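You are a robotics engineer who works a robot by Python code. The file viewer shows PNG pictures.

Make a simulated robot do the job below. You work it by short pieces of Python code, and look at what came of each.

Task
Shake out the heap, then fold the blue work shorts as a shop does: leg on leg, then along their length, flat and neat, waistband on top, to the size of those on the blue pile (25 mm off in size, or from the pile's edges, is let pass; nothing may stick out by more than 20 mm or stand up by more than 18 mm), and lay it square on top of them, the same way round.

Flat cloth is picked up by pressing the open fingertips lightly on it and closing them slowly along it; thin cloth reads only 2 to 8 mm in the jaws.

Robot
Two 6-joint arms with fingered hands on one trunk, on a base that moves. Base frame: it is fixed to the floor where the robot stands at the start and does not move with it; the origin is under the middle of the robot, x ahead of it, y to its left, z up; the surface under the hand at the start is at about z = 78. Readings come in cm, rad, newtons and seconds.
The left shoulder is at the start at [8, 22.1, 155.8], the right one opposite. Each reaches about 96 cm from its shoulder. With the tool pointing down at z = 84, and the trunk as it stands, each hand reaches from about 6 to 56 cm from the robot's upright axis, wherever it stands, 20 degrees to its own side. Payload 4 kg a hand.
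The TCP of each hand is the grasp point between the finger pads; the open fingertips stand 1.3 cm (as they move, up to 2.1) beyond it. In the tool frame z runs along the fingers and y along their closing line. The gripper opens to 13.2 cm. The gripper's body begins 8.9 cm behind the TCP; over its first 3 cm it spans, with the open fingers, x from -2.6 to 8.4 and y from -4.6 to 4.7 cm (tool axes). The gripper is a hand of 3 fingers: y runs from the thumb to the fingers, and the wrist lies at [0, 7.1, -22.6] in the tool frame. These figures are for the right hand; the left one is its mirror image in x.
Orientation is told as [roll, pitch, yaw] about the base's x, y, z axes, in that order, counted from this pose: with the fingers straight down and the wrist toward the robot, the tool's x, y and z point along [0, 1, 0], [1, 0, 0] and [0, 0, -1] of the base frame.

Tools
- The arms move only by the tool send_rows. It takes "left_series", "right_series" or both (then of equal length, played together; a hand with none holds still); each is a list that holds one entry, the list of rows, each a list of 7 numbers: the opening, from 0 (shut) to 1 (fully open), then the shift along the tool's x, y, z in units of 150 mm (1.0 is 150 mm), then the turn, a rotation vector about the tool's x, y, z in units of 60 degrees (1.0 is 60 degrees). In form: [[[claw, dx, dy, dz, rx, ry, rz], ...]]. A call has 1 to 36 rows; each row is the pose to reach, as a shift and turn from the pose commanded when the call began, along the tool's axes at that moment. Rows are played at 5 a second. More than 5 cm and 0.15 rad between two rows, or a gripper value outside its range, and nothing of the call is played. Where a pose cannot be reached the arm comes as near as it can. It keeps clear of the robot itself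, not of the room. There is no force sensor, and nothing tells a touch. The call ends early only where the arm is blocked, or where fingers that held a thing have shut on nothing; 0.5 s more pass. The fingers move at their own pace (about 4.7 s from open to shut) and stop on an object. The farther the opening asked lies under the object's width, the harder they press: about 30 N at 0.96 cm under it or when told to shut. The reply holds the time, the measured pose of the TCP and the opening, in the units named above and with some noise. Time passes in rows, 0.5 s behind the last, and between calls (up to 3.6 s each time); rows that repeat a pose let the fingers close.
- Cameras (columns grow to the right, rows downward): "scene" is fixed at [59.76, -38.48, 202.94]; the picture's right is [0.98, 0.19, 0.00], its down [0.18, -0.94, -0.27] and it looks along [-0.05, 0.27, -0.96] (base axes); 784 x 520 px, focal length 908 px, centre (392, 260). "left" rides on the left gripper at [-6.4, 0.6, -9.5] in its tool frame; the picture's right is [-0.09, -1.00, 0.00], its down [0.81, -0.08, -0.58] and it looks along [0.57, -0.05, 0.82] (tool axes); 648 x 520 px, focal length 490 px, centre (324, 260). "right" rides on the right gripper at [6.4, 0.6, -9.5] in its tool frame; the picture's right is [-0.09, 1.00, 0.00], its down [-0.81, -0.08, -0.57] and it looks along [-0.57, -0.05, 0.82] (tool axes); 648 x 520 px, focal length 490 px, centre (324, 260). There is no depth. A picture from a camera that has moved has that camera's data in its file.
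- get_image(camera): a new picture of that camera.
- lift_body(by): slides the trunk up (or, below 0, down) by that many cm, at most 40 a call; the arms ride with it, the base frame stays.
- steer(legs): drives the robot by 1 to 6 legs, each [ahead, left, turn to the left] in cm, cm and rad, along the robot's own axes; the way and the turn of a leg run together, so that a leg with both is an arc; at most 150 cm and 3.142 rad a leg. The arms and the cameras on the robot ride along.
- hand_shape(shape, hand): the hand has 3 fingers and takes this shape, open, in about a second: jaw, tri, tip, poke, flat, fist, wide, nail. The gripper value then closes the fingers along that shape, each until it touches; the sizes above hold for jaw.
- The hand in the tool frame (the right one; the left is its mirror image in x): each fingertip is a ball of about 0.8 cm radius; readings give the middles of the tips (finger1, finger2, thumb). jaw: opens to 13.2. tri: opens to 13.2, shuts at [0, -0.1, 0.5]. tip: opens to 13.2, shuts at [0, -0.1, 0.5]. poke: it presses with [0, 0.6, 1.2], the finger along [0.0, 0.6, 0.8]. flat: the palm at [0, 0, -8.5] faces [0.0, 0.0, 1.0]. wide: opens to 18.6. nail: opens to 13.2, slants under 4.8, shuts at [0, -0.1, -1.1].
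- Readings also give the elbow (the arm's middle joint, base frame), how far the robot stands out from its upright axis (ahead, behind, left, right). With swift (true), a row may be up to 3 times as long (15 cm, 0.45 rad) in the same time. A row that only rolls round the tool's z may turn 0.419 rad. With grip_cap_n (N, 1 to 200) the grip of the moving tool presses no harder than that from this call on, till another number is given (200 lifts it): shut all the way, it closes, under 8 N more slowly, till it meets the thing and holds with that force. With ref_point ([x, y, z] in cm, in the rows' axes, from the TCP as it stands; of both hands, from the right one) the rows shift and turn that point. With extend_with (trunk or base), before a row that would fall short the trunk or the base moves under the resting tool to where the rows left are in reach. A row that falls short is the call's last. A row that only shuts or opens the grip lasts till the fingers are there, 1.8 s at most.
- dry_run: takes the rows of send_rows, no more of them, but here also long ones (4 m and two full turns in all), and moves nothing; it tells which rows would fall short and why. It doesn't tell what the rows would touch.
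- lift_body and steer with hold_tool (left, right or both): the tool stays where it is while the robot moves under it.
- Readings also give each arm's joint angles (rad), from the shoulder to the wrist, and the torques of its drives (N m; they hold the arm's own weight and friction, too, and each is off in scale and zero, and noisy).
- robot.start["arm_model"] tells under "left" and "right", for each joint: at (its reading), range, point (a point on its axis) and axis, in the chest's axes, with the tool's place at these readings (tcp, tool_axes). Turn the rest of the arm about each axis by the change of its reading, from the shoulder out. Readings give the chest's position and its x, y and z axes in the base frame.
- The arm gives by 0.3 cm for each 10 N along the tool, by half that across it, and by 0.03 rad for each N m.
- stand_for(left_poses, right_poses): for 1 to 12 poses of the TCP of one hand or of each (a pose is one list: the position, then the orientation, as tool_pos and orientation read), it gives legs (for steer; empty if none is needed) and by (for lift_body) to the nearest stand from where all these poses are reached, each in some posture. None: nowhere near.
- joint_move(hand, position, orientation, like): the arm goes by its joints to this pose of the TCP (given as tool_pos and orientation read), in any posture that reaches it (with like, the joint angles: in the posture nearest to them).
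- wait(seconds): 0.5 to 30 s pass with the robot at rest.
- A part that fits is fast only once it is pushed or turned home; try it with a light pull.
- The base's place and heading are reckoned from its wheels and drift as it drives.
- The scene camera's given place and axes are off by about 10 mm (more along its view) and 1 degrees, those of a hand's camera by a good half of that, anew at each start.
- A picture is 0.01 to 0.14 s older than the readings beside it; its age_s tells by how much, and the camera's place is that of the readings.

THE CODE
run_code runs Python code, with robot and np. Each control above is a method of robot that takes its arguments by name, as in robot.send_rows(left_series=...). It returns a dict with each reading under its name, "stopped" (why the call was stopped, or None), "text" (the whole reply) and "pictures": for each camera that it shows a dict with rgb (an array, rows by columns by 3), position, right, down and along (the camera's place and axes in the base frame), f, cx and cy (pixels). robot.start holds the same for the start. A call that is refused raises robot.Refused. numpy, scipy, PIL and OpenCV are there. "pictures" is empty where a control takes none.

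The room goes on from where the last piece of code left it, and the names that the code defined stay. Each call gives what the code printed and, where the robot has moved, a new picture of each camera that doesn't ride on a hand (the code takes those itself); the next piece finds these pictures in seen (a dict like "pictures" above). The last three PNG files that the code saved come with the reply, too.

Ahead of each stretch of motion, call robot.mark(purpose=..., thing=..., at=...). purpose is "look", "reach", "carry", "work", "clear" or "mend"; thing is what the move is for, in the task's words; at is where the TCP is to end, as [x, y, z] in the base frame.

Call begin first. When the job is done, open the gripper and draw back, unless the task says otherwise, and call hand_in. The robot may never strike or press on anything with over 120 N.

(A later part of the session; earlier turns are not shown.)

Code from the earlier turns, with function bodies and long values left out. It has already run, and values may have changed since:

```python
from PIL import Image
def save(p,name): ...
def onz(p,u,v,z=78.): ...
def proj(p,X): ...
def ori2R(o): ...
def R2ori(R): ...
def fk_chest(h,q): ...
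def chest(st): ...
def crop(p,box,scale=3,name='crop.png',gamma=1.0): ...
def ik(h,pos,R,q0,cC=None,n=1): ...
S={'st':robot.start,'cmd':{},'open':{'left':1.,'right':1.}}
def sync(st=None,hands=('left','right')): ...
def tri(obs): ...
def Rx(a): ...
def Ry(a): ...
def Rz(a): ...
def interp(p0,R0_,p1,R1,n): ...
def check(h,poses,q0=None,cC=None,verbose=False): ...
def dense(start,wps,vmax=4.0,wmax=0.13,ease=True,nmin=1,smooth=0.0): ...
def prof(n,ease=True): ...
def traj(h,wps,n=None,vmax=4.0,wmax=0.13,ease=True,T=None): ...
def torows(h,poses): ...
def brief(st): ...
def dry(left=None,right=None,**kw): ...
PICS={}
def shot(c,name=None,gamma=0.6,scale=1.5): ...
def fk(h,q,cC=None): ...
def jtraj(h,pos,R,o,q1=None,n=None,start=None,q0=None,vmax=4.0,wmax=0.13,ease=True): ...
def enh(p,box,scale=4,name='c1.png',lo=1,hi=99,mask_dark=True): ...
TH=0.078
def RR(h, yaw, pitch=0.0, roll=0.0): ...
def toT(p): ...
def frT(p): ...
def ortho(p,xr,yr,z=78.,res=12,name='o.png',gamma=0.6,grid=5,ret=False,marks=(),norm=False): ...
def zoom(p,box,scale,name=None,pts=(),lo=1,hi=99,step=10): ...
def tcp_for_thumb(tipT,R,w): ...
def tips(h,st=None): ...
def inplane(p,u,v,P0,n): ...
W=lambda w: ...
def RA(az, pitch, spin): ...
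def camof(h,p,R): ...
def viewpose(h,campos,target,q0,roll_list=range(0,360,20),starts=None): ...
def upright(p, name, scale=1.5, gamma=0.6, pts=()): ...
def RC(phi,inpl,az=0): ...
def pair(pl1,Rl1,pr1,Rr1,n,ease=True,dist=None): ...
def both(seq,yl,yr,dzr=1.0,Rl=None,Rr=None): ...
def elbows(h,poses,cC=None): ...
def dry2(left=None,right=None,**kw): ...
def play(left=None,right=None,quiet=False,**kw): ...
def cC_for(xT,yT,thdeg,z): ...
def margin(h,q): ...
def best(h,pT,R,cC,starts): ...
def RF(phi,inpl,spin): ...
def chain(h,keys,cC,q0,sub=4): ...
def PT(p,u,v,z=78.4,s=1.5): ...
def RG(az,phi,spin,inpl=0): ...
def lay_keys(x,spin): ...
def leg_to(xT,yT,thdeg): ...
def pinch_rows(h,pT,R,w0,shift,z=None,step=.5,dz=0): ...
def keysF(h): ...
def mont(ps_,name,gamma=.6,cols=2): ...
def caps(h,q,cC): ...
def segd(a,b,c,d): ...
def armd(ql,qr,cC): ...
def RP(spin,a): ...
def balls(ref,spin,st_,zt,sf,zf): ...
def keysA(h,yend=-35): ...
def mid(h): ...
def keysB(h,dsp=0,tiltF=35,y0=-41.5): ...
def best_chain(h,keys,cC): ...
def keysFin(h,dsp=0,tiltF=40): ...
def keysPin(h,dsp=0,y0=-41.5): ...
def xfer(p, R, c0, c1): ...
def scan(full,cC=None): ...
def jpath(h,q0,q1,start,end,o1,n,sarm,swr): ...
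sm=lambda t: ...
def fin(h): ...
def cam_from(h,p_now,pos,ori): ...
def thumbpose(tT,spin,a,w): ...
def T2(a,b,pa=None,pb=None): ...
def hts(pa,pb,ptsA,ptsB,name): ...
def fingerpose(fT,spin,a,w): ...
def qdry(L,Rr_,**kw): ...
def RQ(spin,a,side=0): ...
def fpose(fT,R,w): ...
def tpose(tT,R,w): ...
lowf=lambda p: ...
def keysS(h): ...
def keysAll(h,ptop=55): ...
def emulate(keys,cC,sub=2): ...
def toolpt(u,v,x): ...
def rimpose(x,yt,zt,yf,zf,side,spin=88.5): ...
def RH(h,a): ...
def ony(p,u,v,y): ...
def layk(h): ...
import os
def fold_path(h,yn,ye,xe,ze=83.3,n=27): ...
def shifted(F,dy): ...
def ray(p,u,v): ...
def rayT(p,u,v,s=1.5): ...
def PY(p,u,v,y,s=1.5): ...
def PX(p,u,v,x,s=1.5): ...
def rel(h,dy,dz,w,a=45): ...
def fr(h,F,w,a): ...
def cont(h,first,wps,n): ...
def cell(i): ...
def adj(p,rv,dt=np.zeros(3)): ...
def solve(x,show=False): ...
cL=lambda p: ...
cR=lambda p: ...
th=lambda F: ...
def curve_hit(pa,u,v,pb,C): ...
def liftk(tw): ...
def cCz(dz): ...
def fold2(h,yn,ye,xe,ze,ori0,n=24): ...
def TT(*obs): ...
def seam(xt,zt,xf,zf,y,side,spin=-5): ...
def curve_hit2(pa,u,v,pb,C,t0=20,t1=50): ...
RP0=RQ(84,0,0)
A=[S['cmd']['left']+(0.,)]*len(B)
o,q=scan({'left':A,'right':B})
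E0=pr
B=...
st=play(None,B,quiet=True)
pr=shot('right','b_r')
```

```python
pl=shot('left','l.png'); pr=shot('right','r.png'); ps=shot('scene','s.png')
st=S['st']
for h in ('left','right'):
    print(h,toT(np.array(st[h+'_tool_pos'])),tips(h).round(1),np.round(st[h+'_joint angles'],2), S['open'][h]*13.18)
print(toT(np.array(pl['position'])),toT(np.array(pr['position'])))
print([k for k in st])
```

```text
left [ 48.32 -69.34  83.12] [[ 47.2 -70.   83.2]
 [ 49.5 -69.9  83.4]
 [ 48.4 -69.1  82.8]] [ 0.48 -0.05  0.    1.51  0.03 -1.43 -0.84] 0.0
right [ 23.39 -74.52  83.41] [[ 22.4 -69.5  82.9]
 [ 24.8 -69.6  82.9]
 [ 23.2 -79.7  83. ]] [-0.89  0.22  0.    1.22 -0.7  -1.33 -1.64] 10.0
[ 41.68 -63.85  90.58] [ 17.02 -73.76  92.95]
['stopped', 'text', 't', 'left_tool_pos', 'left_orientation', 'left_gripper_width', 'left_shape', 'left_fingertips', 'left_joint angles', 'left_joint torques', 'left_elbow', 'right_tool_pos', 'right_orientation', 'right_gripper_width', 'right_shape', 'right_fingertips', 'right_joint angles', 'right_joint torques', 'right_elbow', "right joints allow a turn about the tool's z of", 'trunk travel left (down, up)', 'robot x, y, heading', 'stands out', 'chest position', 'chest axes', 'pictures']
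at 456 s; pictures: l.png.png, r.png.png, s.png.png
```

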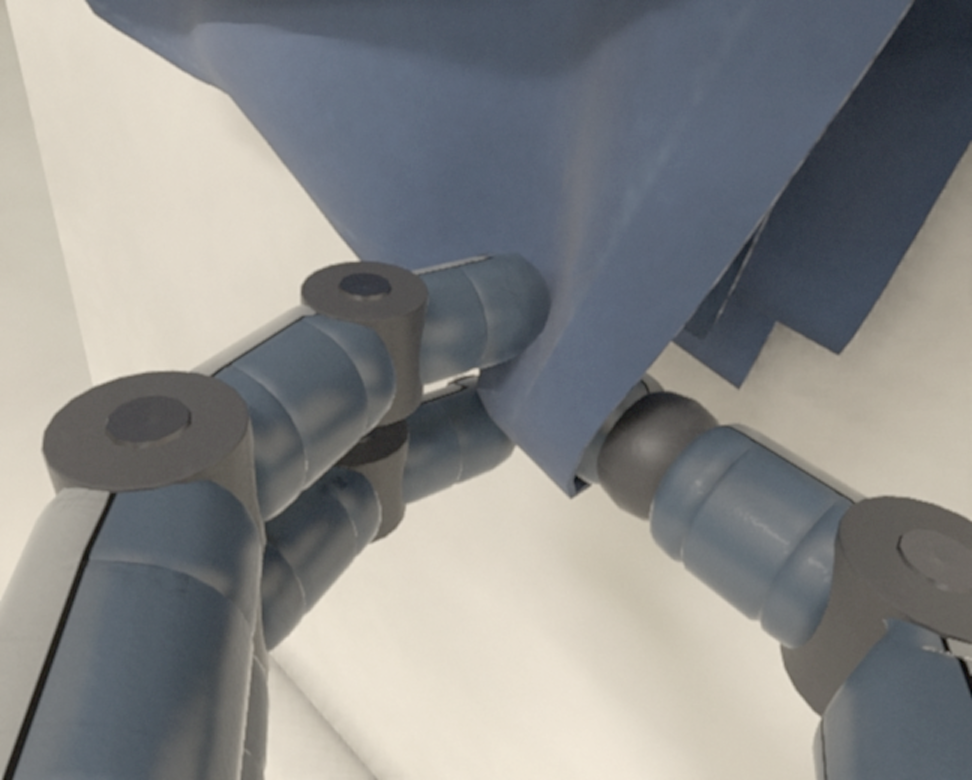

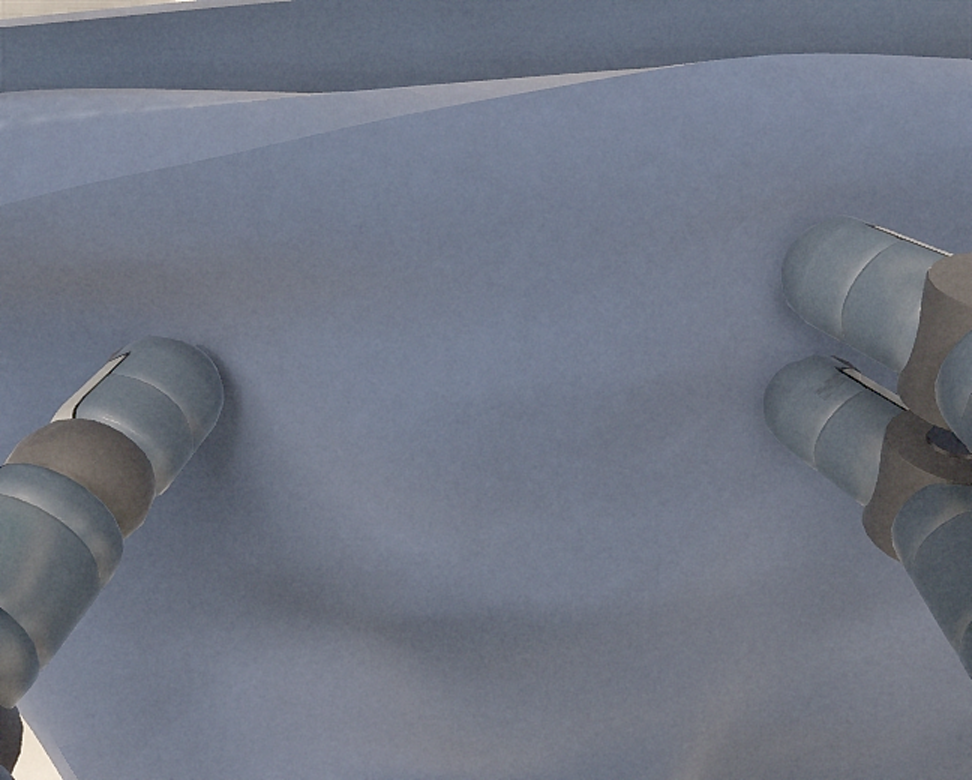

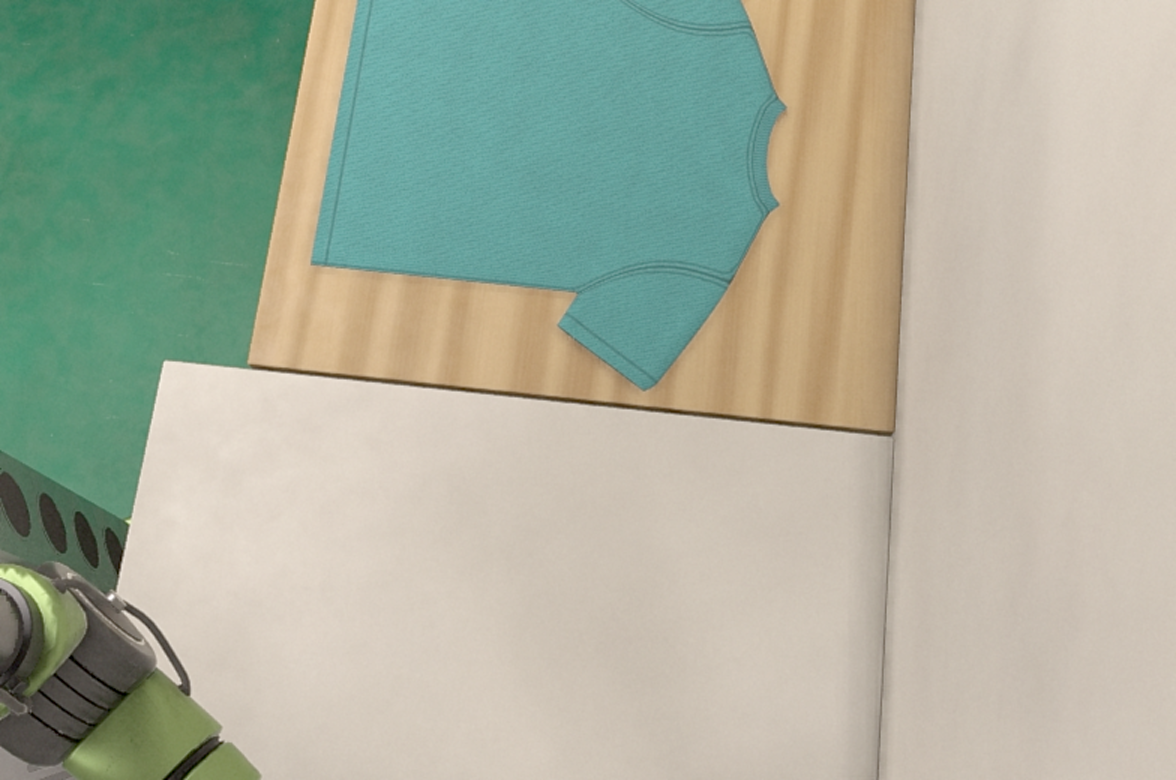

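```python
R=S['cmd']['left'][1]
print((Rz(TH).T@R).round(2))
R1=RQ(-86,-42,0)
t0=np.array(th([(S['cmd']['left'][0],R,W(0.4))])[0]); print(t0)
F=traj('left',[tpose(t0+[0,0,-.3],R1,3.0)],n=6,ease=False)
F=cont('left',F,[tpose(t0+[1.6,2.4,-.6],R1,4.0),tpose(t0+[2.6,4.6,0.5],R1,4.5),tpose([50.5,-65,88],RQ(-86,-40,0),5),tpose([49,-68,92],RQ(-86,-35,0),5)],18)
print(th(F)); print(dry2(F,None))
o,q=scan({'left':F,'right':[S['cmd']['right']+(S['open']['right'],)]*len(F)}); print(o.round(2)[::3], q['left'].round(2))
```

```text
[[ 1.    0.05  0.05]
 [ 0.07 -0.74 -0.67]
 [-0.    0.67 -0.74]]
[ 48.3 -68.8  82.1]
[[48.3, -68.9, 82.2], [48.3, -68.9, 82.1], [48.3, -68.9, 82.0], [48.3, -68.8, 81.9], [48.3, -68.8, 81.9], [48.3, -68.8, 81.8], [48.5, -68.4, 81.8], [49.0, -67.7, 81.7], [49.6, -66.8, 81.6], [50.1, -66.0, 81.7], [50.5, -65.1, 82.1], [50.9, -64.3, 82.5], [50.8, -64.3, 83.4], [50.8, -64.5, 84.4], [50.7, -64.6, 85.3], [50.6, -64.7, 86.2], [50.6, -64.9, 87.2], [50.5, -65.1, 88.1], [50.2, -65.6, 88.8], [49.9, -66.2, 89.6], [49.6, -66.8, 90.3], [49.3, -67.3, 91.1], [49.1, -67.8, 91.7], [49.0, -68.0, 92.0]]
True
[[11.35  0.    0.   83.2 ]
 [11.14  0.    0.   83.2 ]
 [11.24  0.    0.   83.2 ]
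 [12.39  0.    0.   83.2 ]
 [13.02  0.    0.01 83.2 ]
 [12.73  0.    0.01 83.2 ]
 [12.1   0.    0.02 83.2 ]
 [10.87  0.    0.02 83.2 ]] [ 0.41  0.03  0.    1.77 -0.07 -1.86 -0.79]
at 456 s; pictures: scene
```

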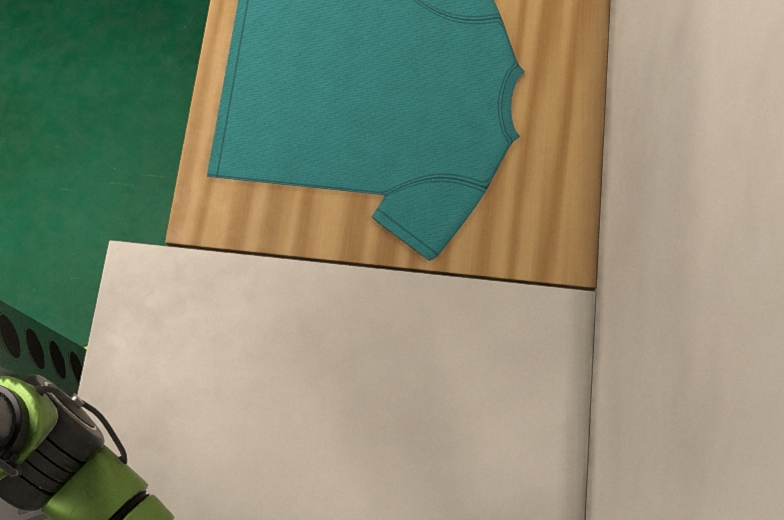

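```python
t0=np.array([48.4,-68.9,82.4])
F=traj('left',[tpose(t0+[0,0,-.1],R1,3.0)],n=6,ease=False)
F=cont('left',F,[tpose(t0+[1.6,2.4,-.2],R1,4.0),tpose(t0+[2.6,4.6,0.5],R1,4.5),tpose([50.5,-65,88],RQ(-86,-40,0),5),tpose([49,-68,92],RQ(-86,-38,0),5)],16)
print(th(F))
if dry2(F,None):
    robot.mark(purpose='clear',thing='blue work shorts (hem corner)',at=list(map(float,F[-1][0])))
    st=play(F,None)
    print(st['stopped'],tips('left').round(1))
    pl=shot('left','l')
```

```text
[[48.3, -68.9, 82.2], [48.3, -68.9, 82.3], [48.4, -68.9, 82.3], [48.4, -68.9, 82.3], [48.4, -68.9, 82.3], [48.4, -68.9, 82.3], [48.7, -68.5, 82.3], [49.2, -67.7, 82.3], [49.9, -66.7, 82.2], [50.3, -65.7, 82.4], [50.8, -64.8, 82.8], [50.9, -64.4, 83.5], [50.8, -64.5, 84.5], [50.7, -64.7, 85.5], [50.6, -64.8, 86.6], [50.5, -64.9, 87.6], [50.3, -65.4, 88.5], [50.0, -66.0, 89.3], [49.7, -66.6, 90.2], [49.4, -67.3, 91.0], [49.1, -67.8, 91.7], [49.0, -68.0, 92.0]]
t 461.2 stopped None base [-0.62, -39.94, -1.064] chest z 150.09
  left [54.46, -66.37, 94.41] [0.003, -0.667, -1.421] w 4.8 q [ 0.44 -0.01  0.    1.81 -0.03 -1.82 -0.8 ]
  right [29.03, -72.45, 83.39] [-0.003, 0.004, 1.611] w 8.32 q [-0.89  0.22  0.    1.22 -0.71 -1.33 -1.64]
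None [[ 48.2 -73.4  96. ]
 [ 50.6 -73.3  95.9]
 [ 48.9 -68.1  92.1]]
at 461 s; pictures: scene, l.png
```

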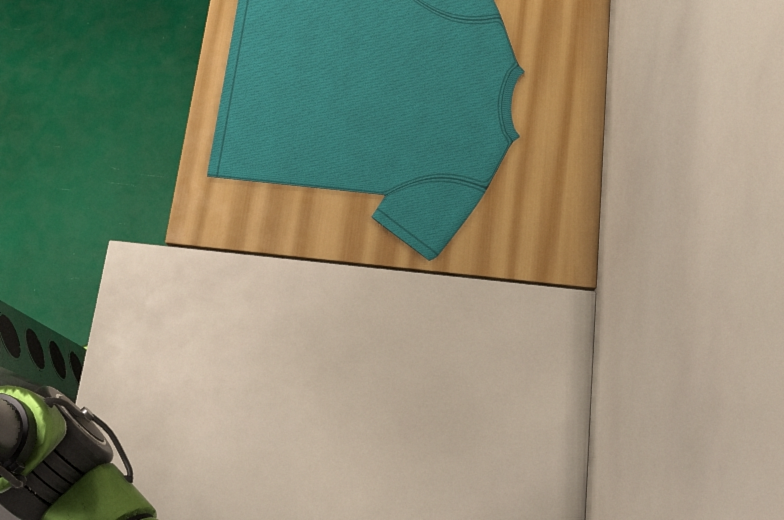

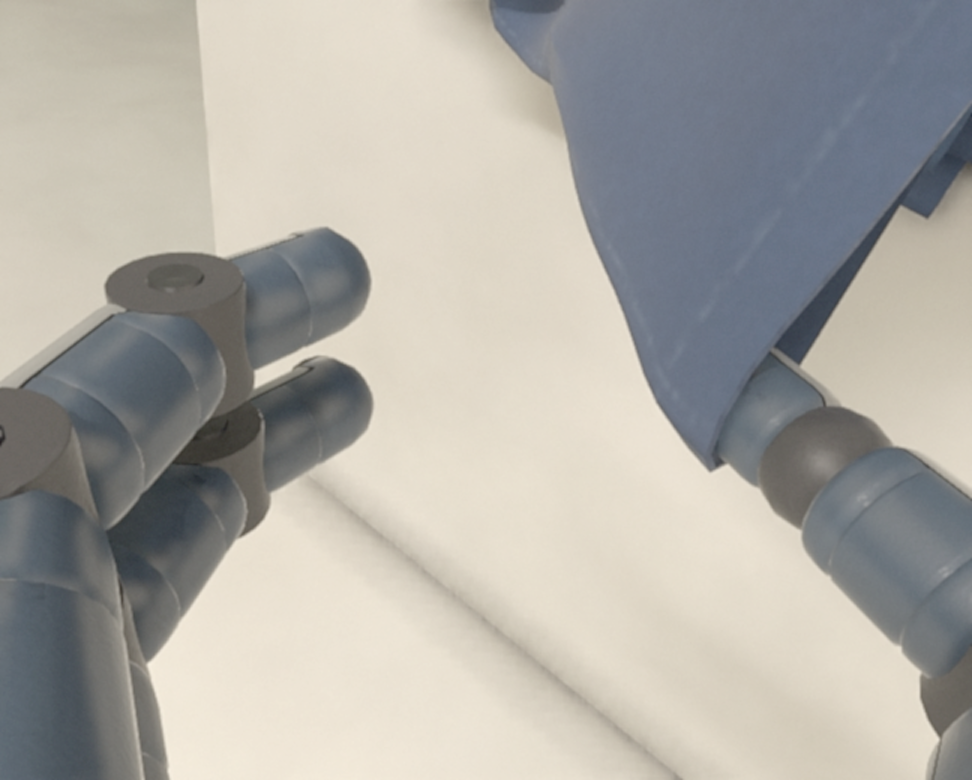

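```python
pr=shot('right','r'); pl=shot('left','l')
zoom(pl,(400,190,600,380),5,'z.png')
print(tips('left'))
```

```text
[[ 48.15 -73.36  96.  ]
 [ 50.59 -73.26  95.88]
 [ 48.94 -68.15  92.07]]
at 461 s; pictures: r.png, l.png, z.png
```

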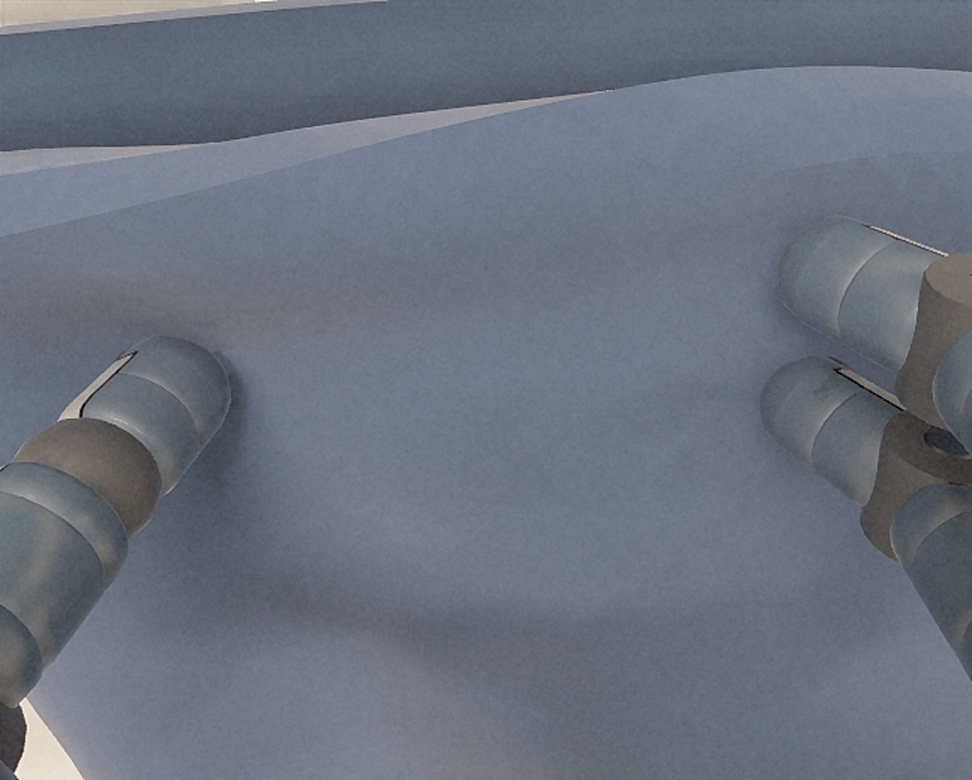

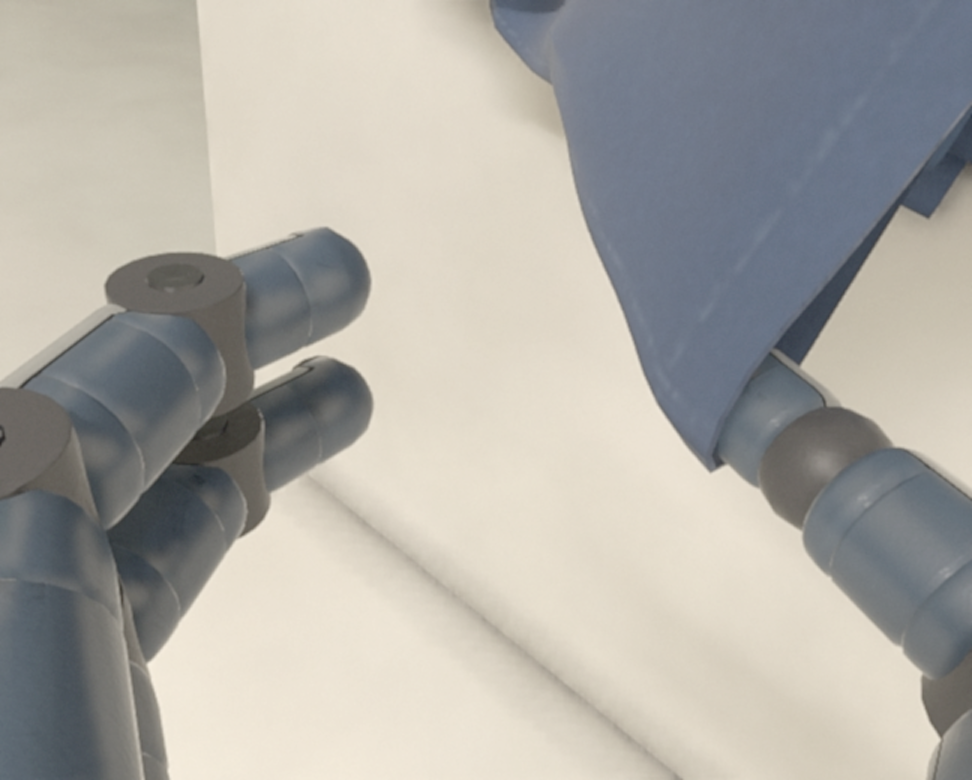

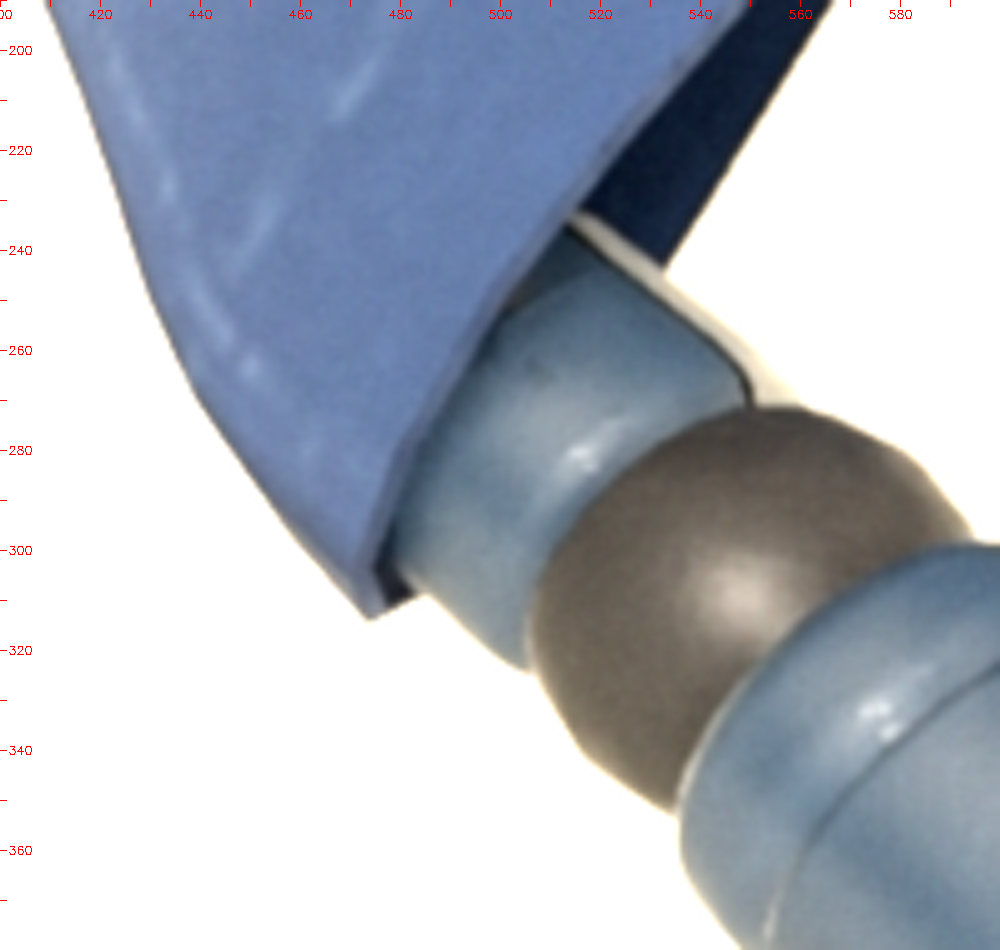

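```python
p=cL(pl)
print('cam',toT(np.array(p['position'])))
for nm,(u,v) in {'ear left':(490,10),'ear/edge join':(549,80),'ear inner':(560,20),'edge mid':(580,190),'edge 2':(640,360),'corner':(712,470),'pile corner':(928,217),'pile c2':(900,205),'hem top':(972,105),'under':(805,360)}.items():
    print(nm,[PT(p,u,v,z).round(1).tolist() for z in (80.7,83,85,88,92)])
zoom(pl,(300,0,420,110),8,'z.png'); zoom(pl,(540,40,648,180),7,'z2.png')
```

```text
cam [ 42.59 -65.66 102.49]
ear left [[47.7, -82.6, 80.7], [47.2, -80.8, 83.0], [46.7, -79.2, 85.0], [46.0, -76.9, 88.0], [45.1, -73.8, 92.0]]
ear/edge join [[49.2, -79.7, 80.7], [48.5, -78.2, 83.0], [47.9, -76.9, 85.0], [47.0, -75.0, 88.0], [45.8, -72.4, 92.0]]
ear inner [[47.3, -79.7, 80.7], [46.8, -78.2, 83.0], [46.4, -76.9, 85.0], [45.8, -75.0, 88.0], [44.9, -72.4, 92.0]]
edge mid [[52.3, -77.6, 80.7], [51.2, -76.3, 83.0], [50.3, -75.2, 85.0], [49.0, -73.6, 88.0], [47.2, -71.4, 92.0]]
edge 2 [[57.2, -73.5, 80.7], [55.7, -72.7, 83.0], [54.3, -72.0, 85.0], [52.3, -70.9, 88.0], [49.6, -69.4, 92.0]]
corner [[59.9, -69.6, 80.7], [58.1, -69.1, 83.0], [56.5, -68.8, 85.0], [54.1, -68.3, 88.0], [50.9, -67.5, 92.0]]
pile corner [[49.0, -67.4, 80.7], [48.4, -67.2, 83.0], [47.8, -67.0, 85.0], [46.9, -66.8, 88.0], [45.7, -66.5, 92.0]]
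pile c2 [[49.0, -68.1, 80.7], [48.3, -67.8, 83.0], [47.7, -67.6, 85.0], [46.9, -67.3, 88.0], [45.7, -66.8, 92.0]]
hem top [[46.3, -67.7, 80.7], [45.9, -67.5, 83.0], [45.5, -67.3, 85.0], [45.0, -67.0, 88.0], [44.4, -66.7, 92.0]]
under [[54.3, -68.4, 80.7], [53.1, -68.1, 83.0], [52.0, -67.9, 85.0], [50.4, -67.5, 88.0], [48.2, -67.0, 92.0]]
at 461 s; pictures: z.png, z2.png
```

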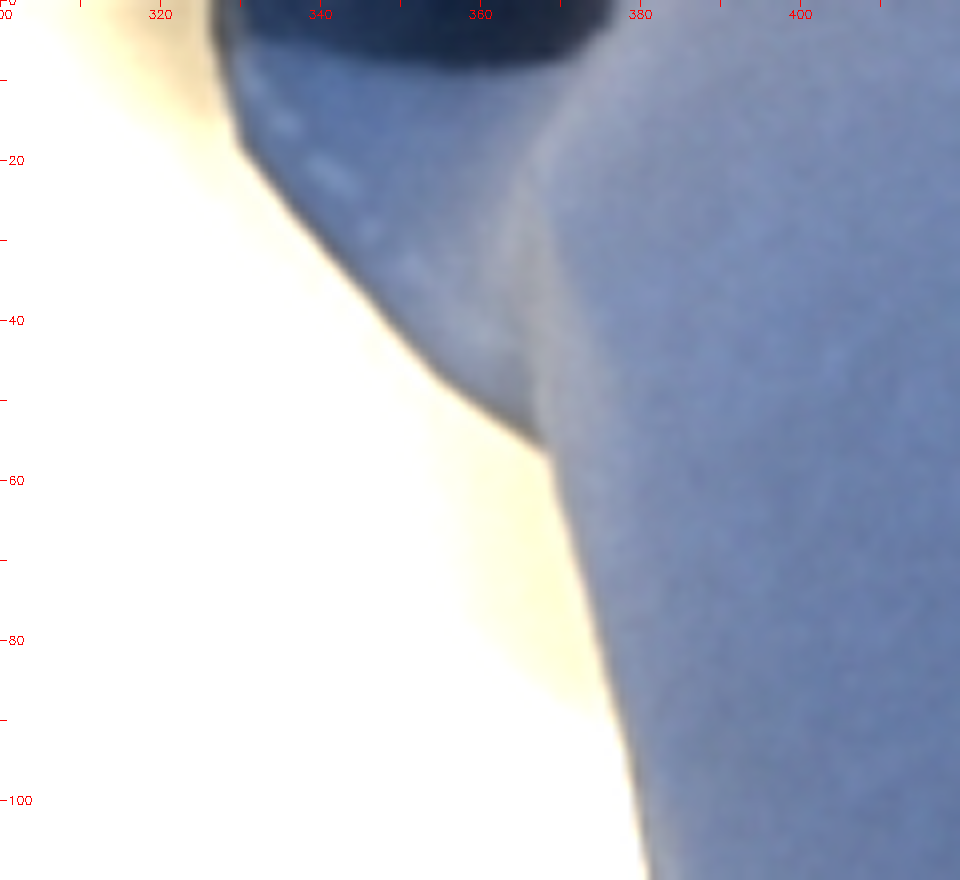

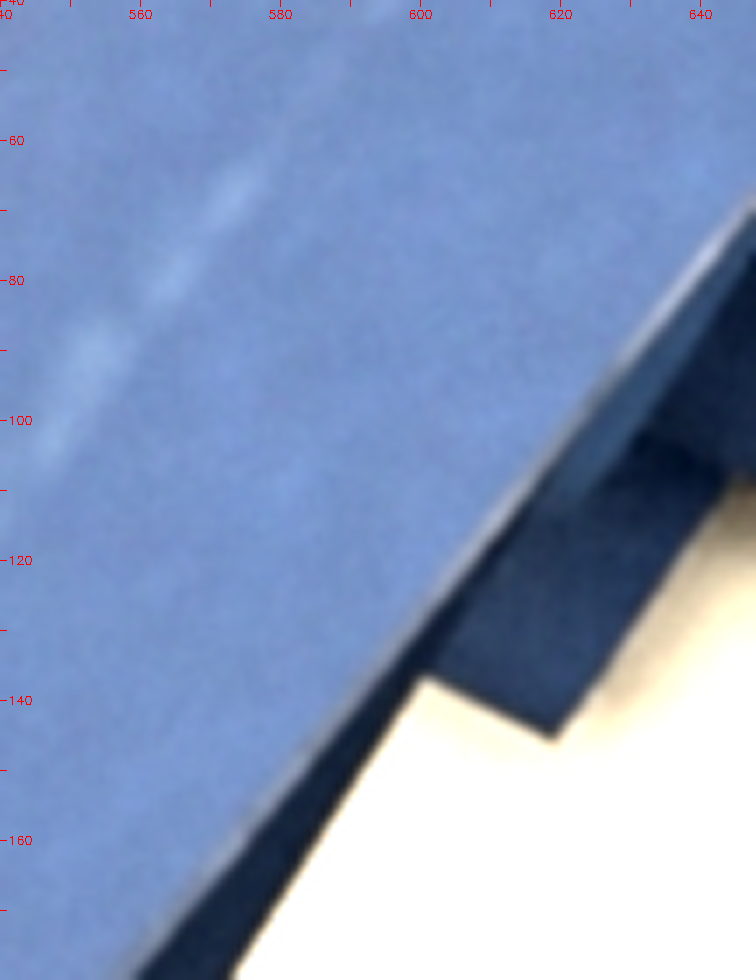

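```python
Rr=RQ(88.5,0,0)
G=traj('right',[(frT([23.0,-74.5,87]),Rr,W(10.5)),(frT([21.5,-74,102]),Rr,1.0)],n=10)
o,q=scan({'right':G,'left':[S['cmd']['left']+(S['open']['left'],)]*len(G)}); print(o.round(2)[::2], q['right'].round(2))
if dry2(None,G) and o[:,0].min()>6:
    robot.mark(purpose='look',thing='blue work shorts on the pile',at=list(map(float,G[-1][0])))
    st=play(None,G); pr=shot('right','r'); pl=shot('left','l')
    ortho(cR(pr),(12,56),(-94,-52),z=83,res=20,name='o.png')
```

```text
[[10.75  0.    0.   84.1 ]
 [10.32  0.    0.   88.14]
 [10.68  0.    0.   92.61]
 [11.92  0.    0.   94.42]
 [13.69  0.    0.   94.42]] [-0.88  0.19  0.    1.8  -0.69 -1.75 -2.01]
t 463.9 stopped None base [-0.62, -39.94, -1.064] chest z 150.09
  left [54.49, -66.39, 94.42] [0.003, -0.667, -1.422] w 4.83 q [ 0.44 -0.01  0.    1.81 -0.02 -1.82 -0.8 ]
  right [27.23, -72.09, 102.02] [-0.003, 0.003, 1.62] w 13.2 q [-0.89  0.18  0.    1.82 -0.7  -1.76 -2.  ]
at 464 s; pictures: scene, r.png, l.png, o.png
```

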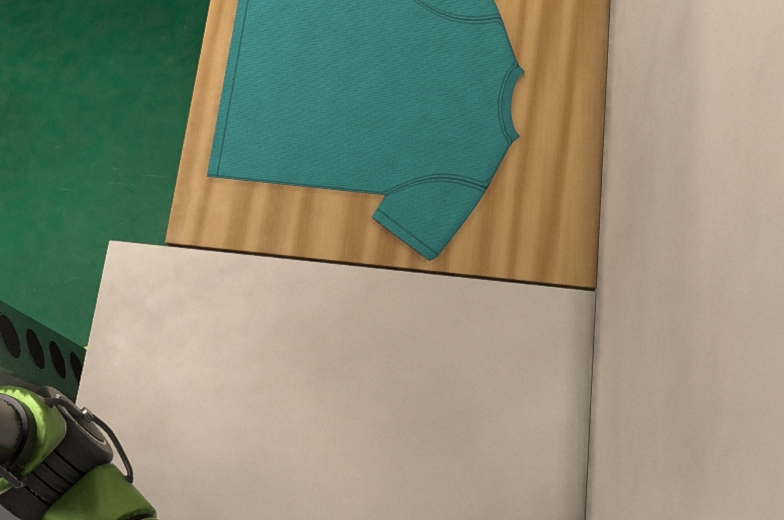

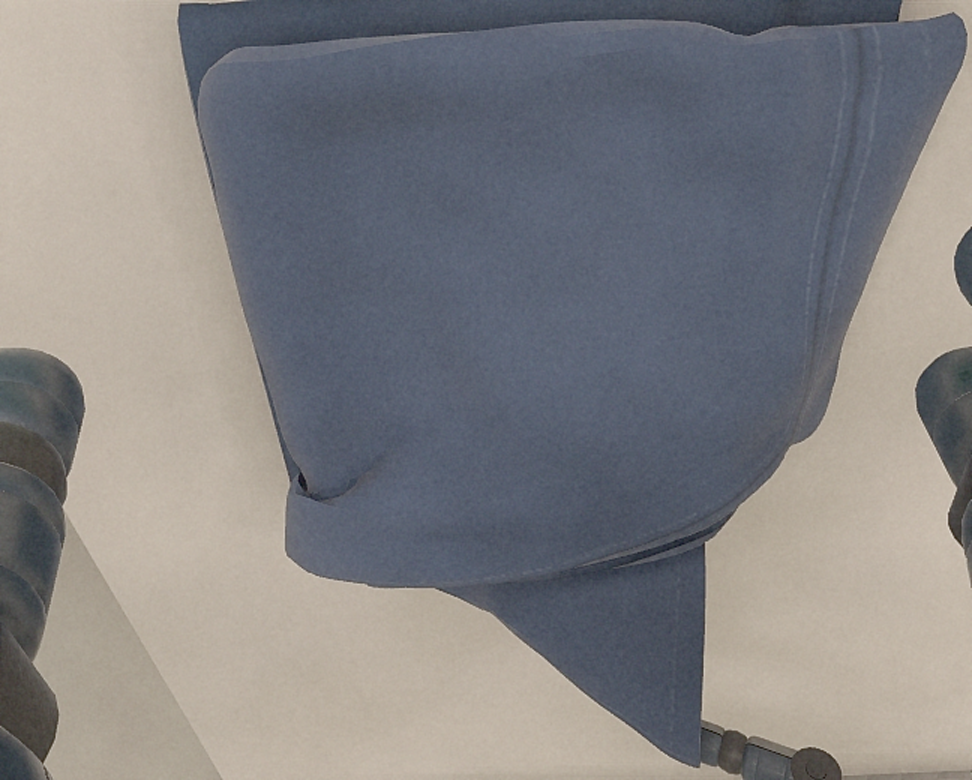

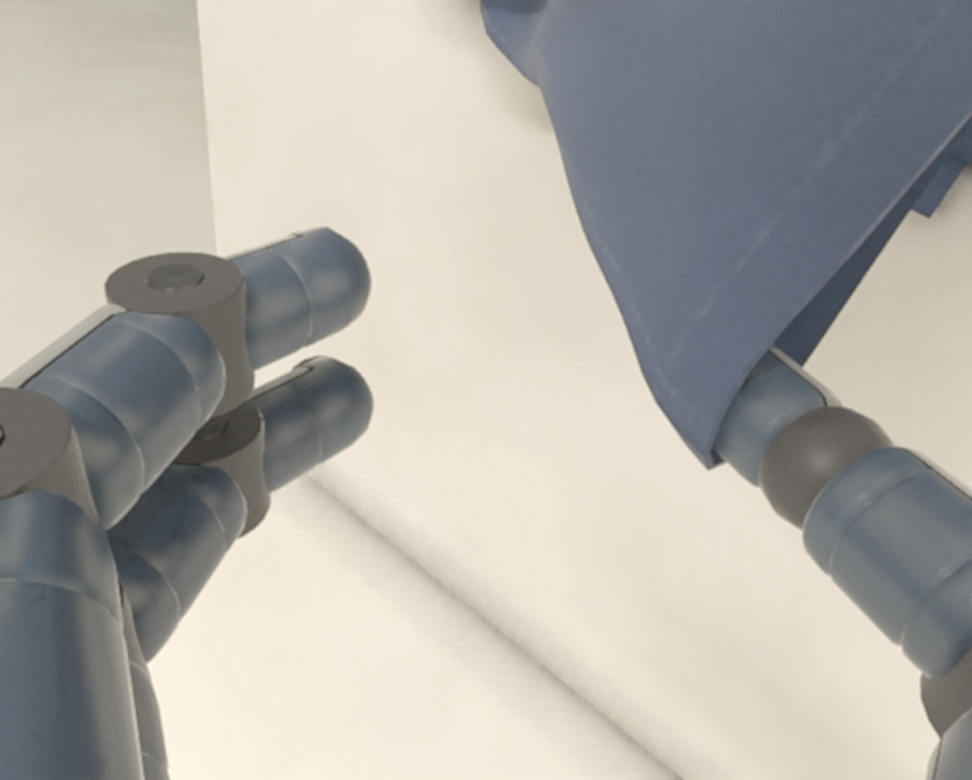

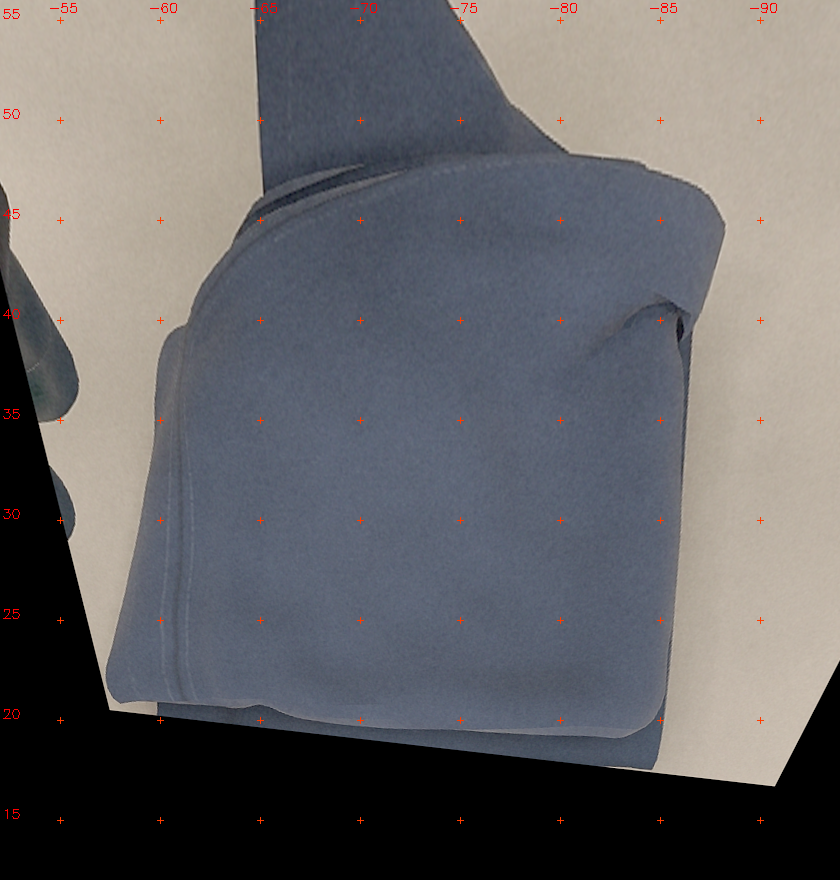

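```python
print(TT(('R',pr,699/1.5,768/1.5),('L',pl,708/1.5,469/1.5)))
print(TT(('R',pr,495/1.5,612/1.5),('L',pl,541/1.5,88/1.5)))
print(TT(('R',pr,435/1.5,588/1.5),('L',pl,486/1.5,25/1.5)))
zoom(pr,(170,290,500,420),3.4,'z.png')
```

```text
(array([ 50.1, -67.5,  93.2]), array([ 1., -1., -5.,  0.]))
(array([ 48.1, -76.9,  85.3]), array([-0.,  0.,  1., -0.]))
(array([ 47.4, -80.2,  83.8]), array([ 0.,  0., -0.,  0.]))
at 464 s; pictures: z.png
```

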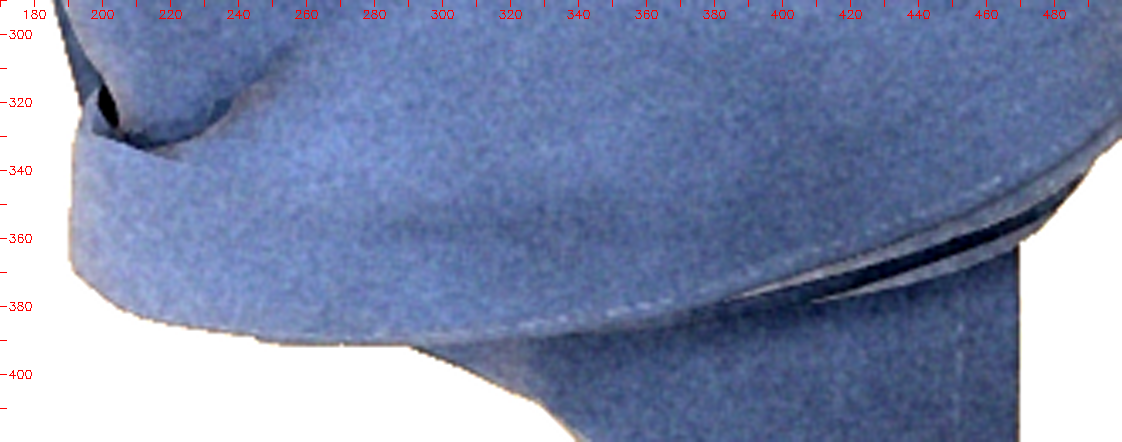

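```python
p0=cL(PICS['l.png'])
for nm,(u,v) in {'corner':(575,495),'a':(480,390),'b':(360,255),'kink':(232,92),'k2':(150,55),'k3':(90,12),'pile c':(838,352),'pile c2':(739,386),'hem':(830,125),'hem2':(915,0),'low':(775,322)}.items():
    print(nm,[PT(p0,u,v,z).round(1).tolist() for z in (80.7,82,83,84.5)])
print(list(PICS)[-14:])
```

```text
corner [[52.5, -68.9, 80.7], [51.2, -68.3, 82.0], [50.1, -67.8, 83.0], [48.5, -67.1, 84.5]]
a [[51.6, -71.8, 80.7], [50.4, -70.8, 82.0], [49.4, -70.1, 83.0], [48.0, -68.9, 84.5]]
b [[50.3, -76.1, 80.7], [49.2, -74.5, 82.0], [48.4, -73.3, 83.0], [47.1, -71.6, 84.5]]
kink [[48.2, -81.3, 80.7], [47.4, -79.1, 82.0], [46.7, -77.4, 83.0], [45.8, -74.8, 84.5]]
k2 [[48.4, -85.5, 80.7], [47.6, -82.7, 82.0], [46.9, -80.6, 83.0], [46.0, -77.5, 84.5]]
k3 [[48.2, -89.0, 80.7], [47.4, -85.8, 82.0], [46.7, -83.4, 83.0], [45.8, -79.7, 84.5]]
pile c [[47.0, -65.7, 80.7], [46.3, -65.5, 82.0], [45.8, -65.3, 83.0], [45.0, -65.1, 84.5]]
pile c2 [[48.3, -66.7, 80.7], [47.4, -66.4, 82.0], [46.8, -66.1, 83.0], [45.8, -65.7, 84.5]]
hem [[44.2, -67.1, 80.7], [43.9, -66.7, 82.0], [43.7, -66.4, 83.0], [43.3, -65.9, 84.5]]
hem2 [[42.7, -66.7, 80.7], [42.6, -66.4, 82.0], [42.5, -66.1, 83.0], [42.4, -65.7, 84.5]]
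low [[47.0, -66.6, 80.7], [46.3, -66.3, 82.0], [45.8, -66.1, 83.0], [45.0, -65.7, 84.5]]
(pa, u, v, pb, C, t0=20, t1=50)
['l0', 'r0', 'l1', 'a_l', 'a_r', 'b_l', 'b_r', 'c_l', 'c_r', 'l.png', 'r.png', 's.png', 'l', 'r']
at 464 s; pictures: none, as the robot has not moved
```

```python
pl0=PICS['l.png']
print(TT(('L',pl0,739/1.5,386/1.5),('L',pl,928/1.5,217/1.5)))
print(TT(('L',pl0,838/1.5,352/1.5),('L',pl,928/1.5,217/1.5)))
C=np.array([(699,768),(660,745),(620,715),(560,665),(495,612),(435,588),(370,586),(300,570),(286,550)])/1.5
for u,v in [(655,400),(640,360),(600,270),(572,200),(541,88),(510,60),(486,25),(480,2)]:
    print((u,v),curve_hit2(cL(pl),u/1.5,v/1.5,cR(pr),C,8,35))
zoom(pl0,(430,100,648,280),5,'z.png')
```

```text
(array([ 49.9, -67.5,  78.1]), array([-2., -2.,  1.,  2.]))
(array([ 52.6, -67.9,  69.4]), array([-6., -7.,  5.,  5.]))
(655, 400) (0.1, array([ 49.8, -68.8,  92.6]))
(640, 360) (0.0, array([ 49.3, -69.2,  92.6]))
(600, 270) (0.0, array([ 49.5, -71.6,  90. ]))
(572, 200) (0.0, array([ 50.5, -75.1,  85.4]))
(541, 88) (0.2, array([ 48.1, -77. ,  85.1]))
(510, 60) (0.2, array([ 48.1, -79. ,  84. ]))
(486, 25) (0.1, array([ 47.4, -80.2,  83.8]))
(480, 2) (0.2, array([ 46.8, -80.1,  84.4]))
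at 464 s; pictures: z.png
```

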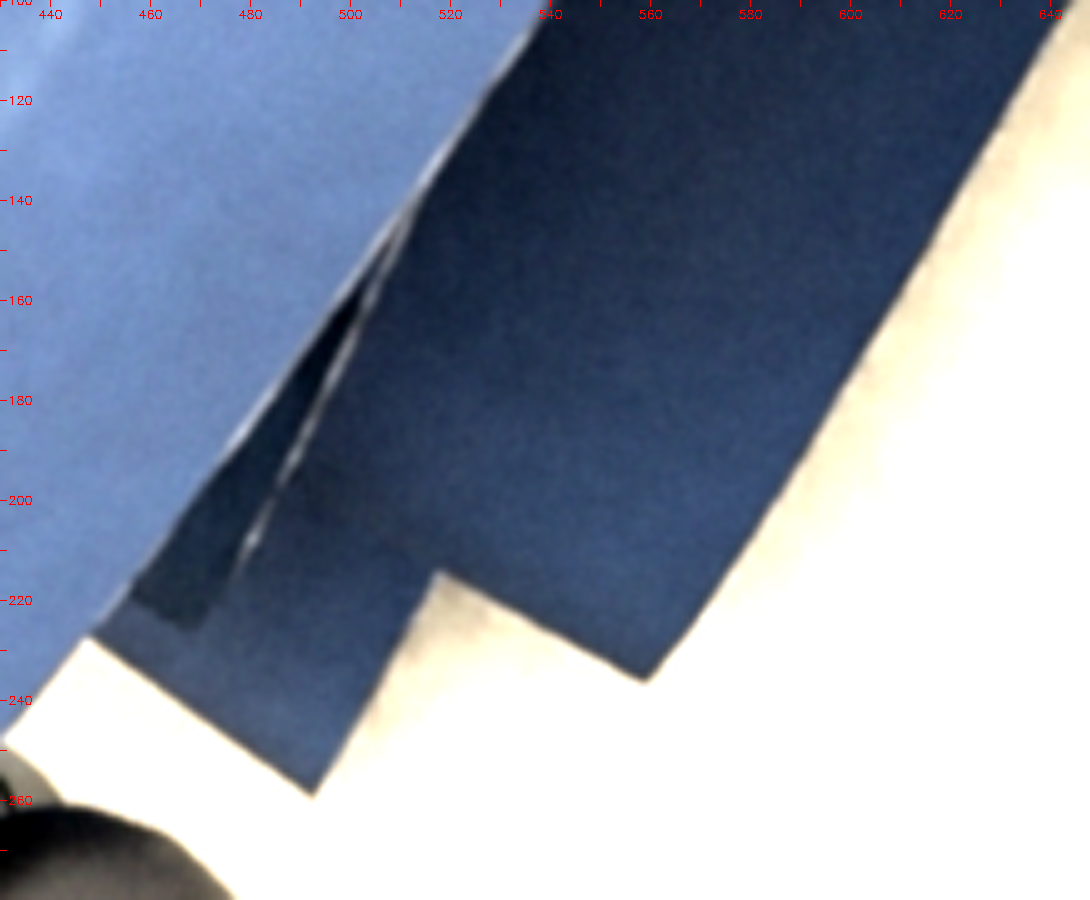

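```python
R1=RQ(-86,-36,0)
F=traj('left',[tpose([48.7,-66.9,89],RQ(-86,-38,0),5),tpose([48.4,-66.3,85.5],R1,5),tpose([48.1,-66.5,82.9],R1,5)],n=14)
print(th(F))
if dry2(F,None):
    robot.mark(purpose='mend',thing='blue work shorts (hem corner)',at=list(map(float,F[-1][0])))
    st=play(F,None); print(tips('left').round(1))
    pr=shot('right','r'); pl=shot('left','l')
    ortho(cR(pr),(15,56),(-94,-52),z=83,res=20,name='o.png')
```

```text
[[49.0, -67.9, 91.7], [48.9, -67.7, 91.1], [48.8, -67.4, 90.4], [48.8, -67.2, 89.7], [48.7, -66.9, 89.0], [48.6, -66.8, 88.3], [48.6, -66.6, 87.5], [48.5, -66.5, 86.8], [48.4, -66.4, 86.1], [48.4, -66.3, 85.3], [48.3, -66.4, 84.6], [48.2, -66.4, 83.8], [48.1, -66.5, 83.2], [48.1, -66.5, 82.9]]
t 467.0 stopped None base [-0.62, -39.94, -1.064] chest z 150.09
  left [53.55, -65.04, 85.24] [-0.004, -0.634, -1.419] w 4.83 q [ 0.44 -0.03  0.    1.58 -0.04 -1.59 -0.8 ]
  right [27.24, -72.08, 101.99] [-0.002, 0.003, 1.62] w 13.2 q [-0.89  0.18  0.    1.81 -0.7  -1.76 -2.  ]
[[ 47.4 -72.   86.7]
 [ 49.8 -71.9  86.6]
 [ 48.2 -66.5  83. ]]
at 467 s; pictures: scene, r.png, l.png, o.png
```

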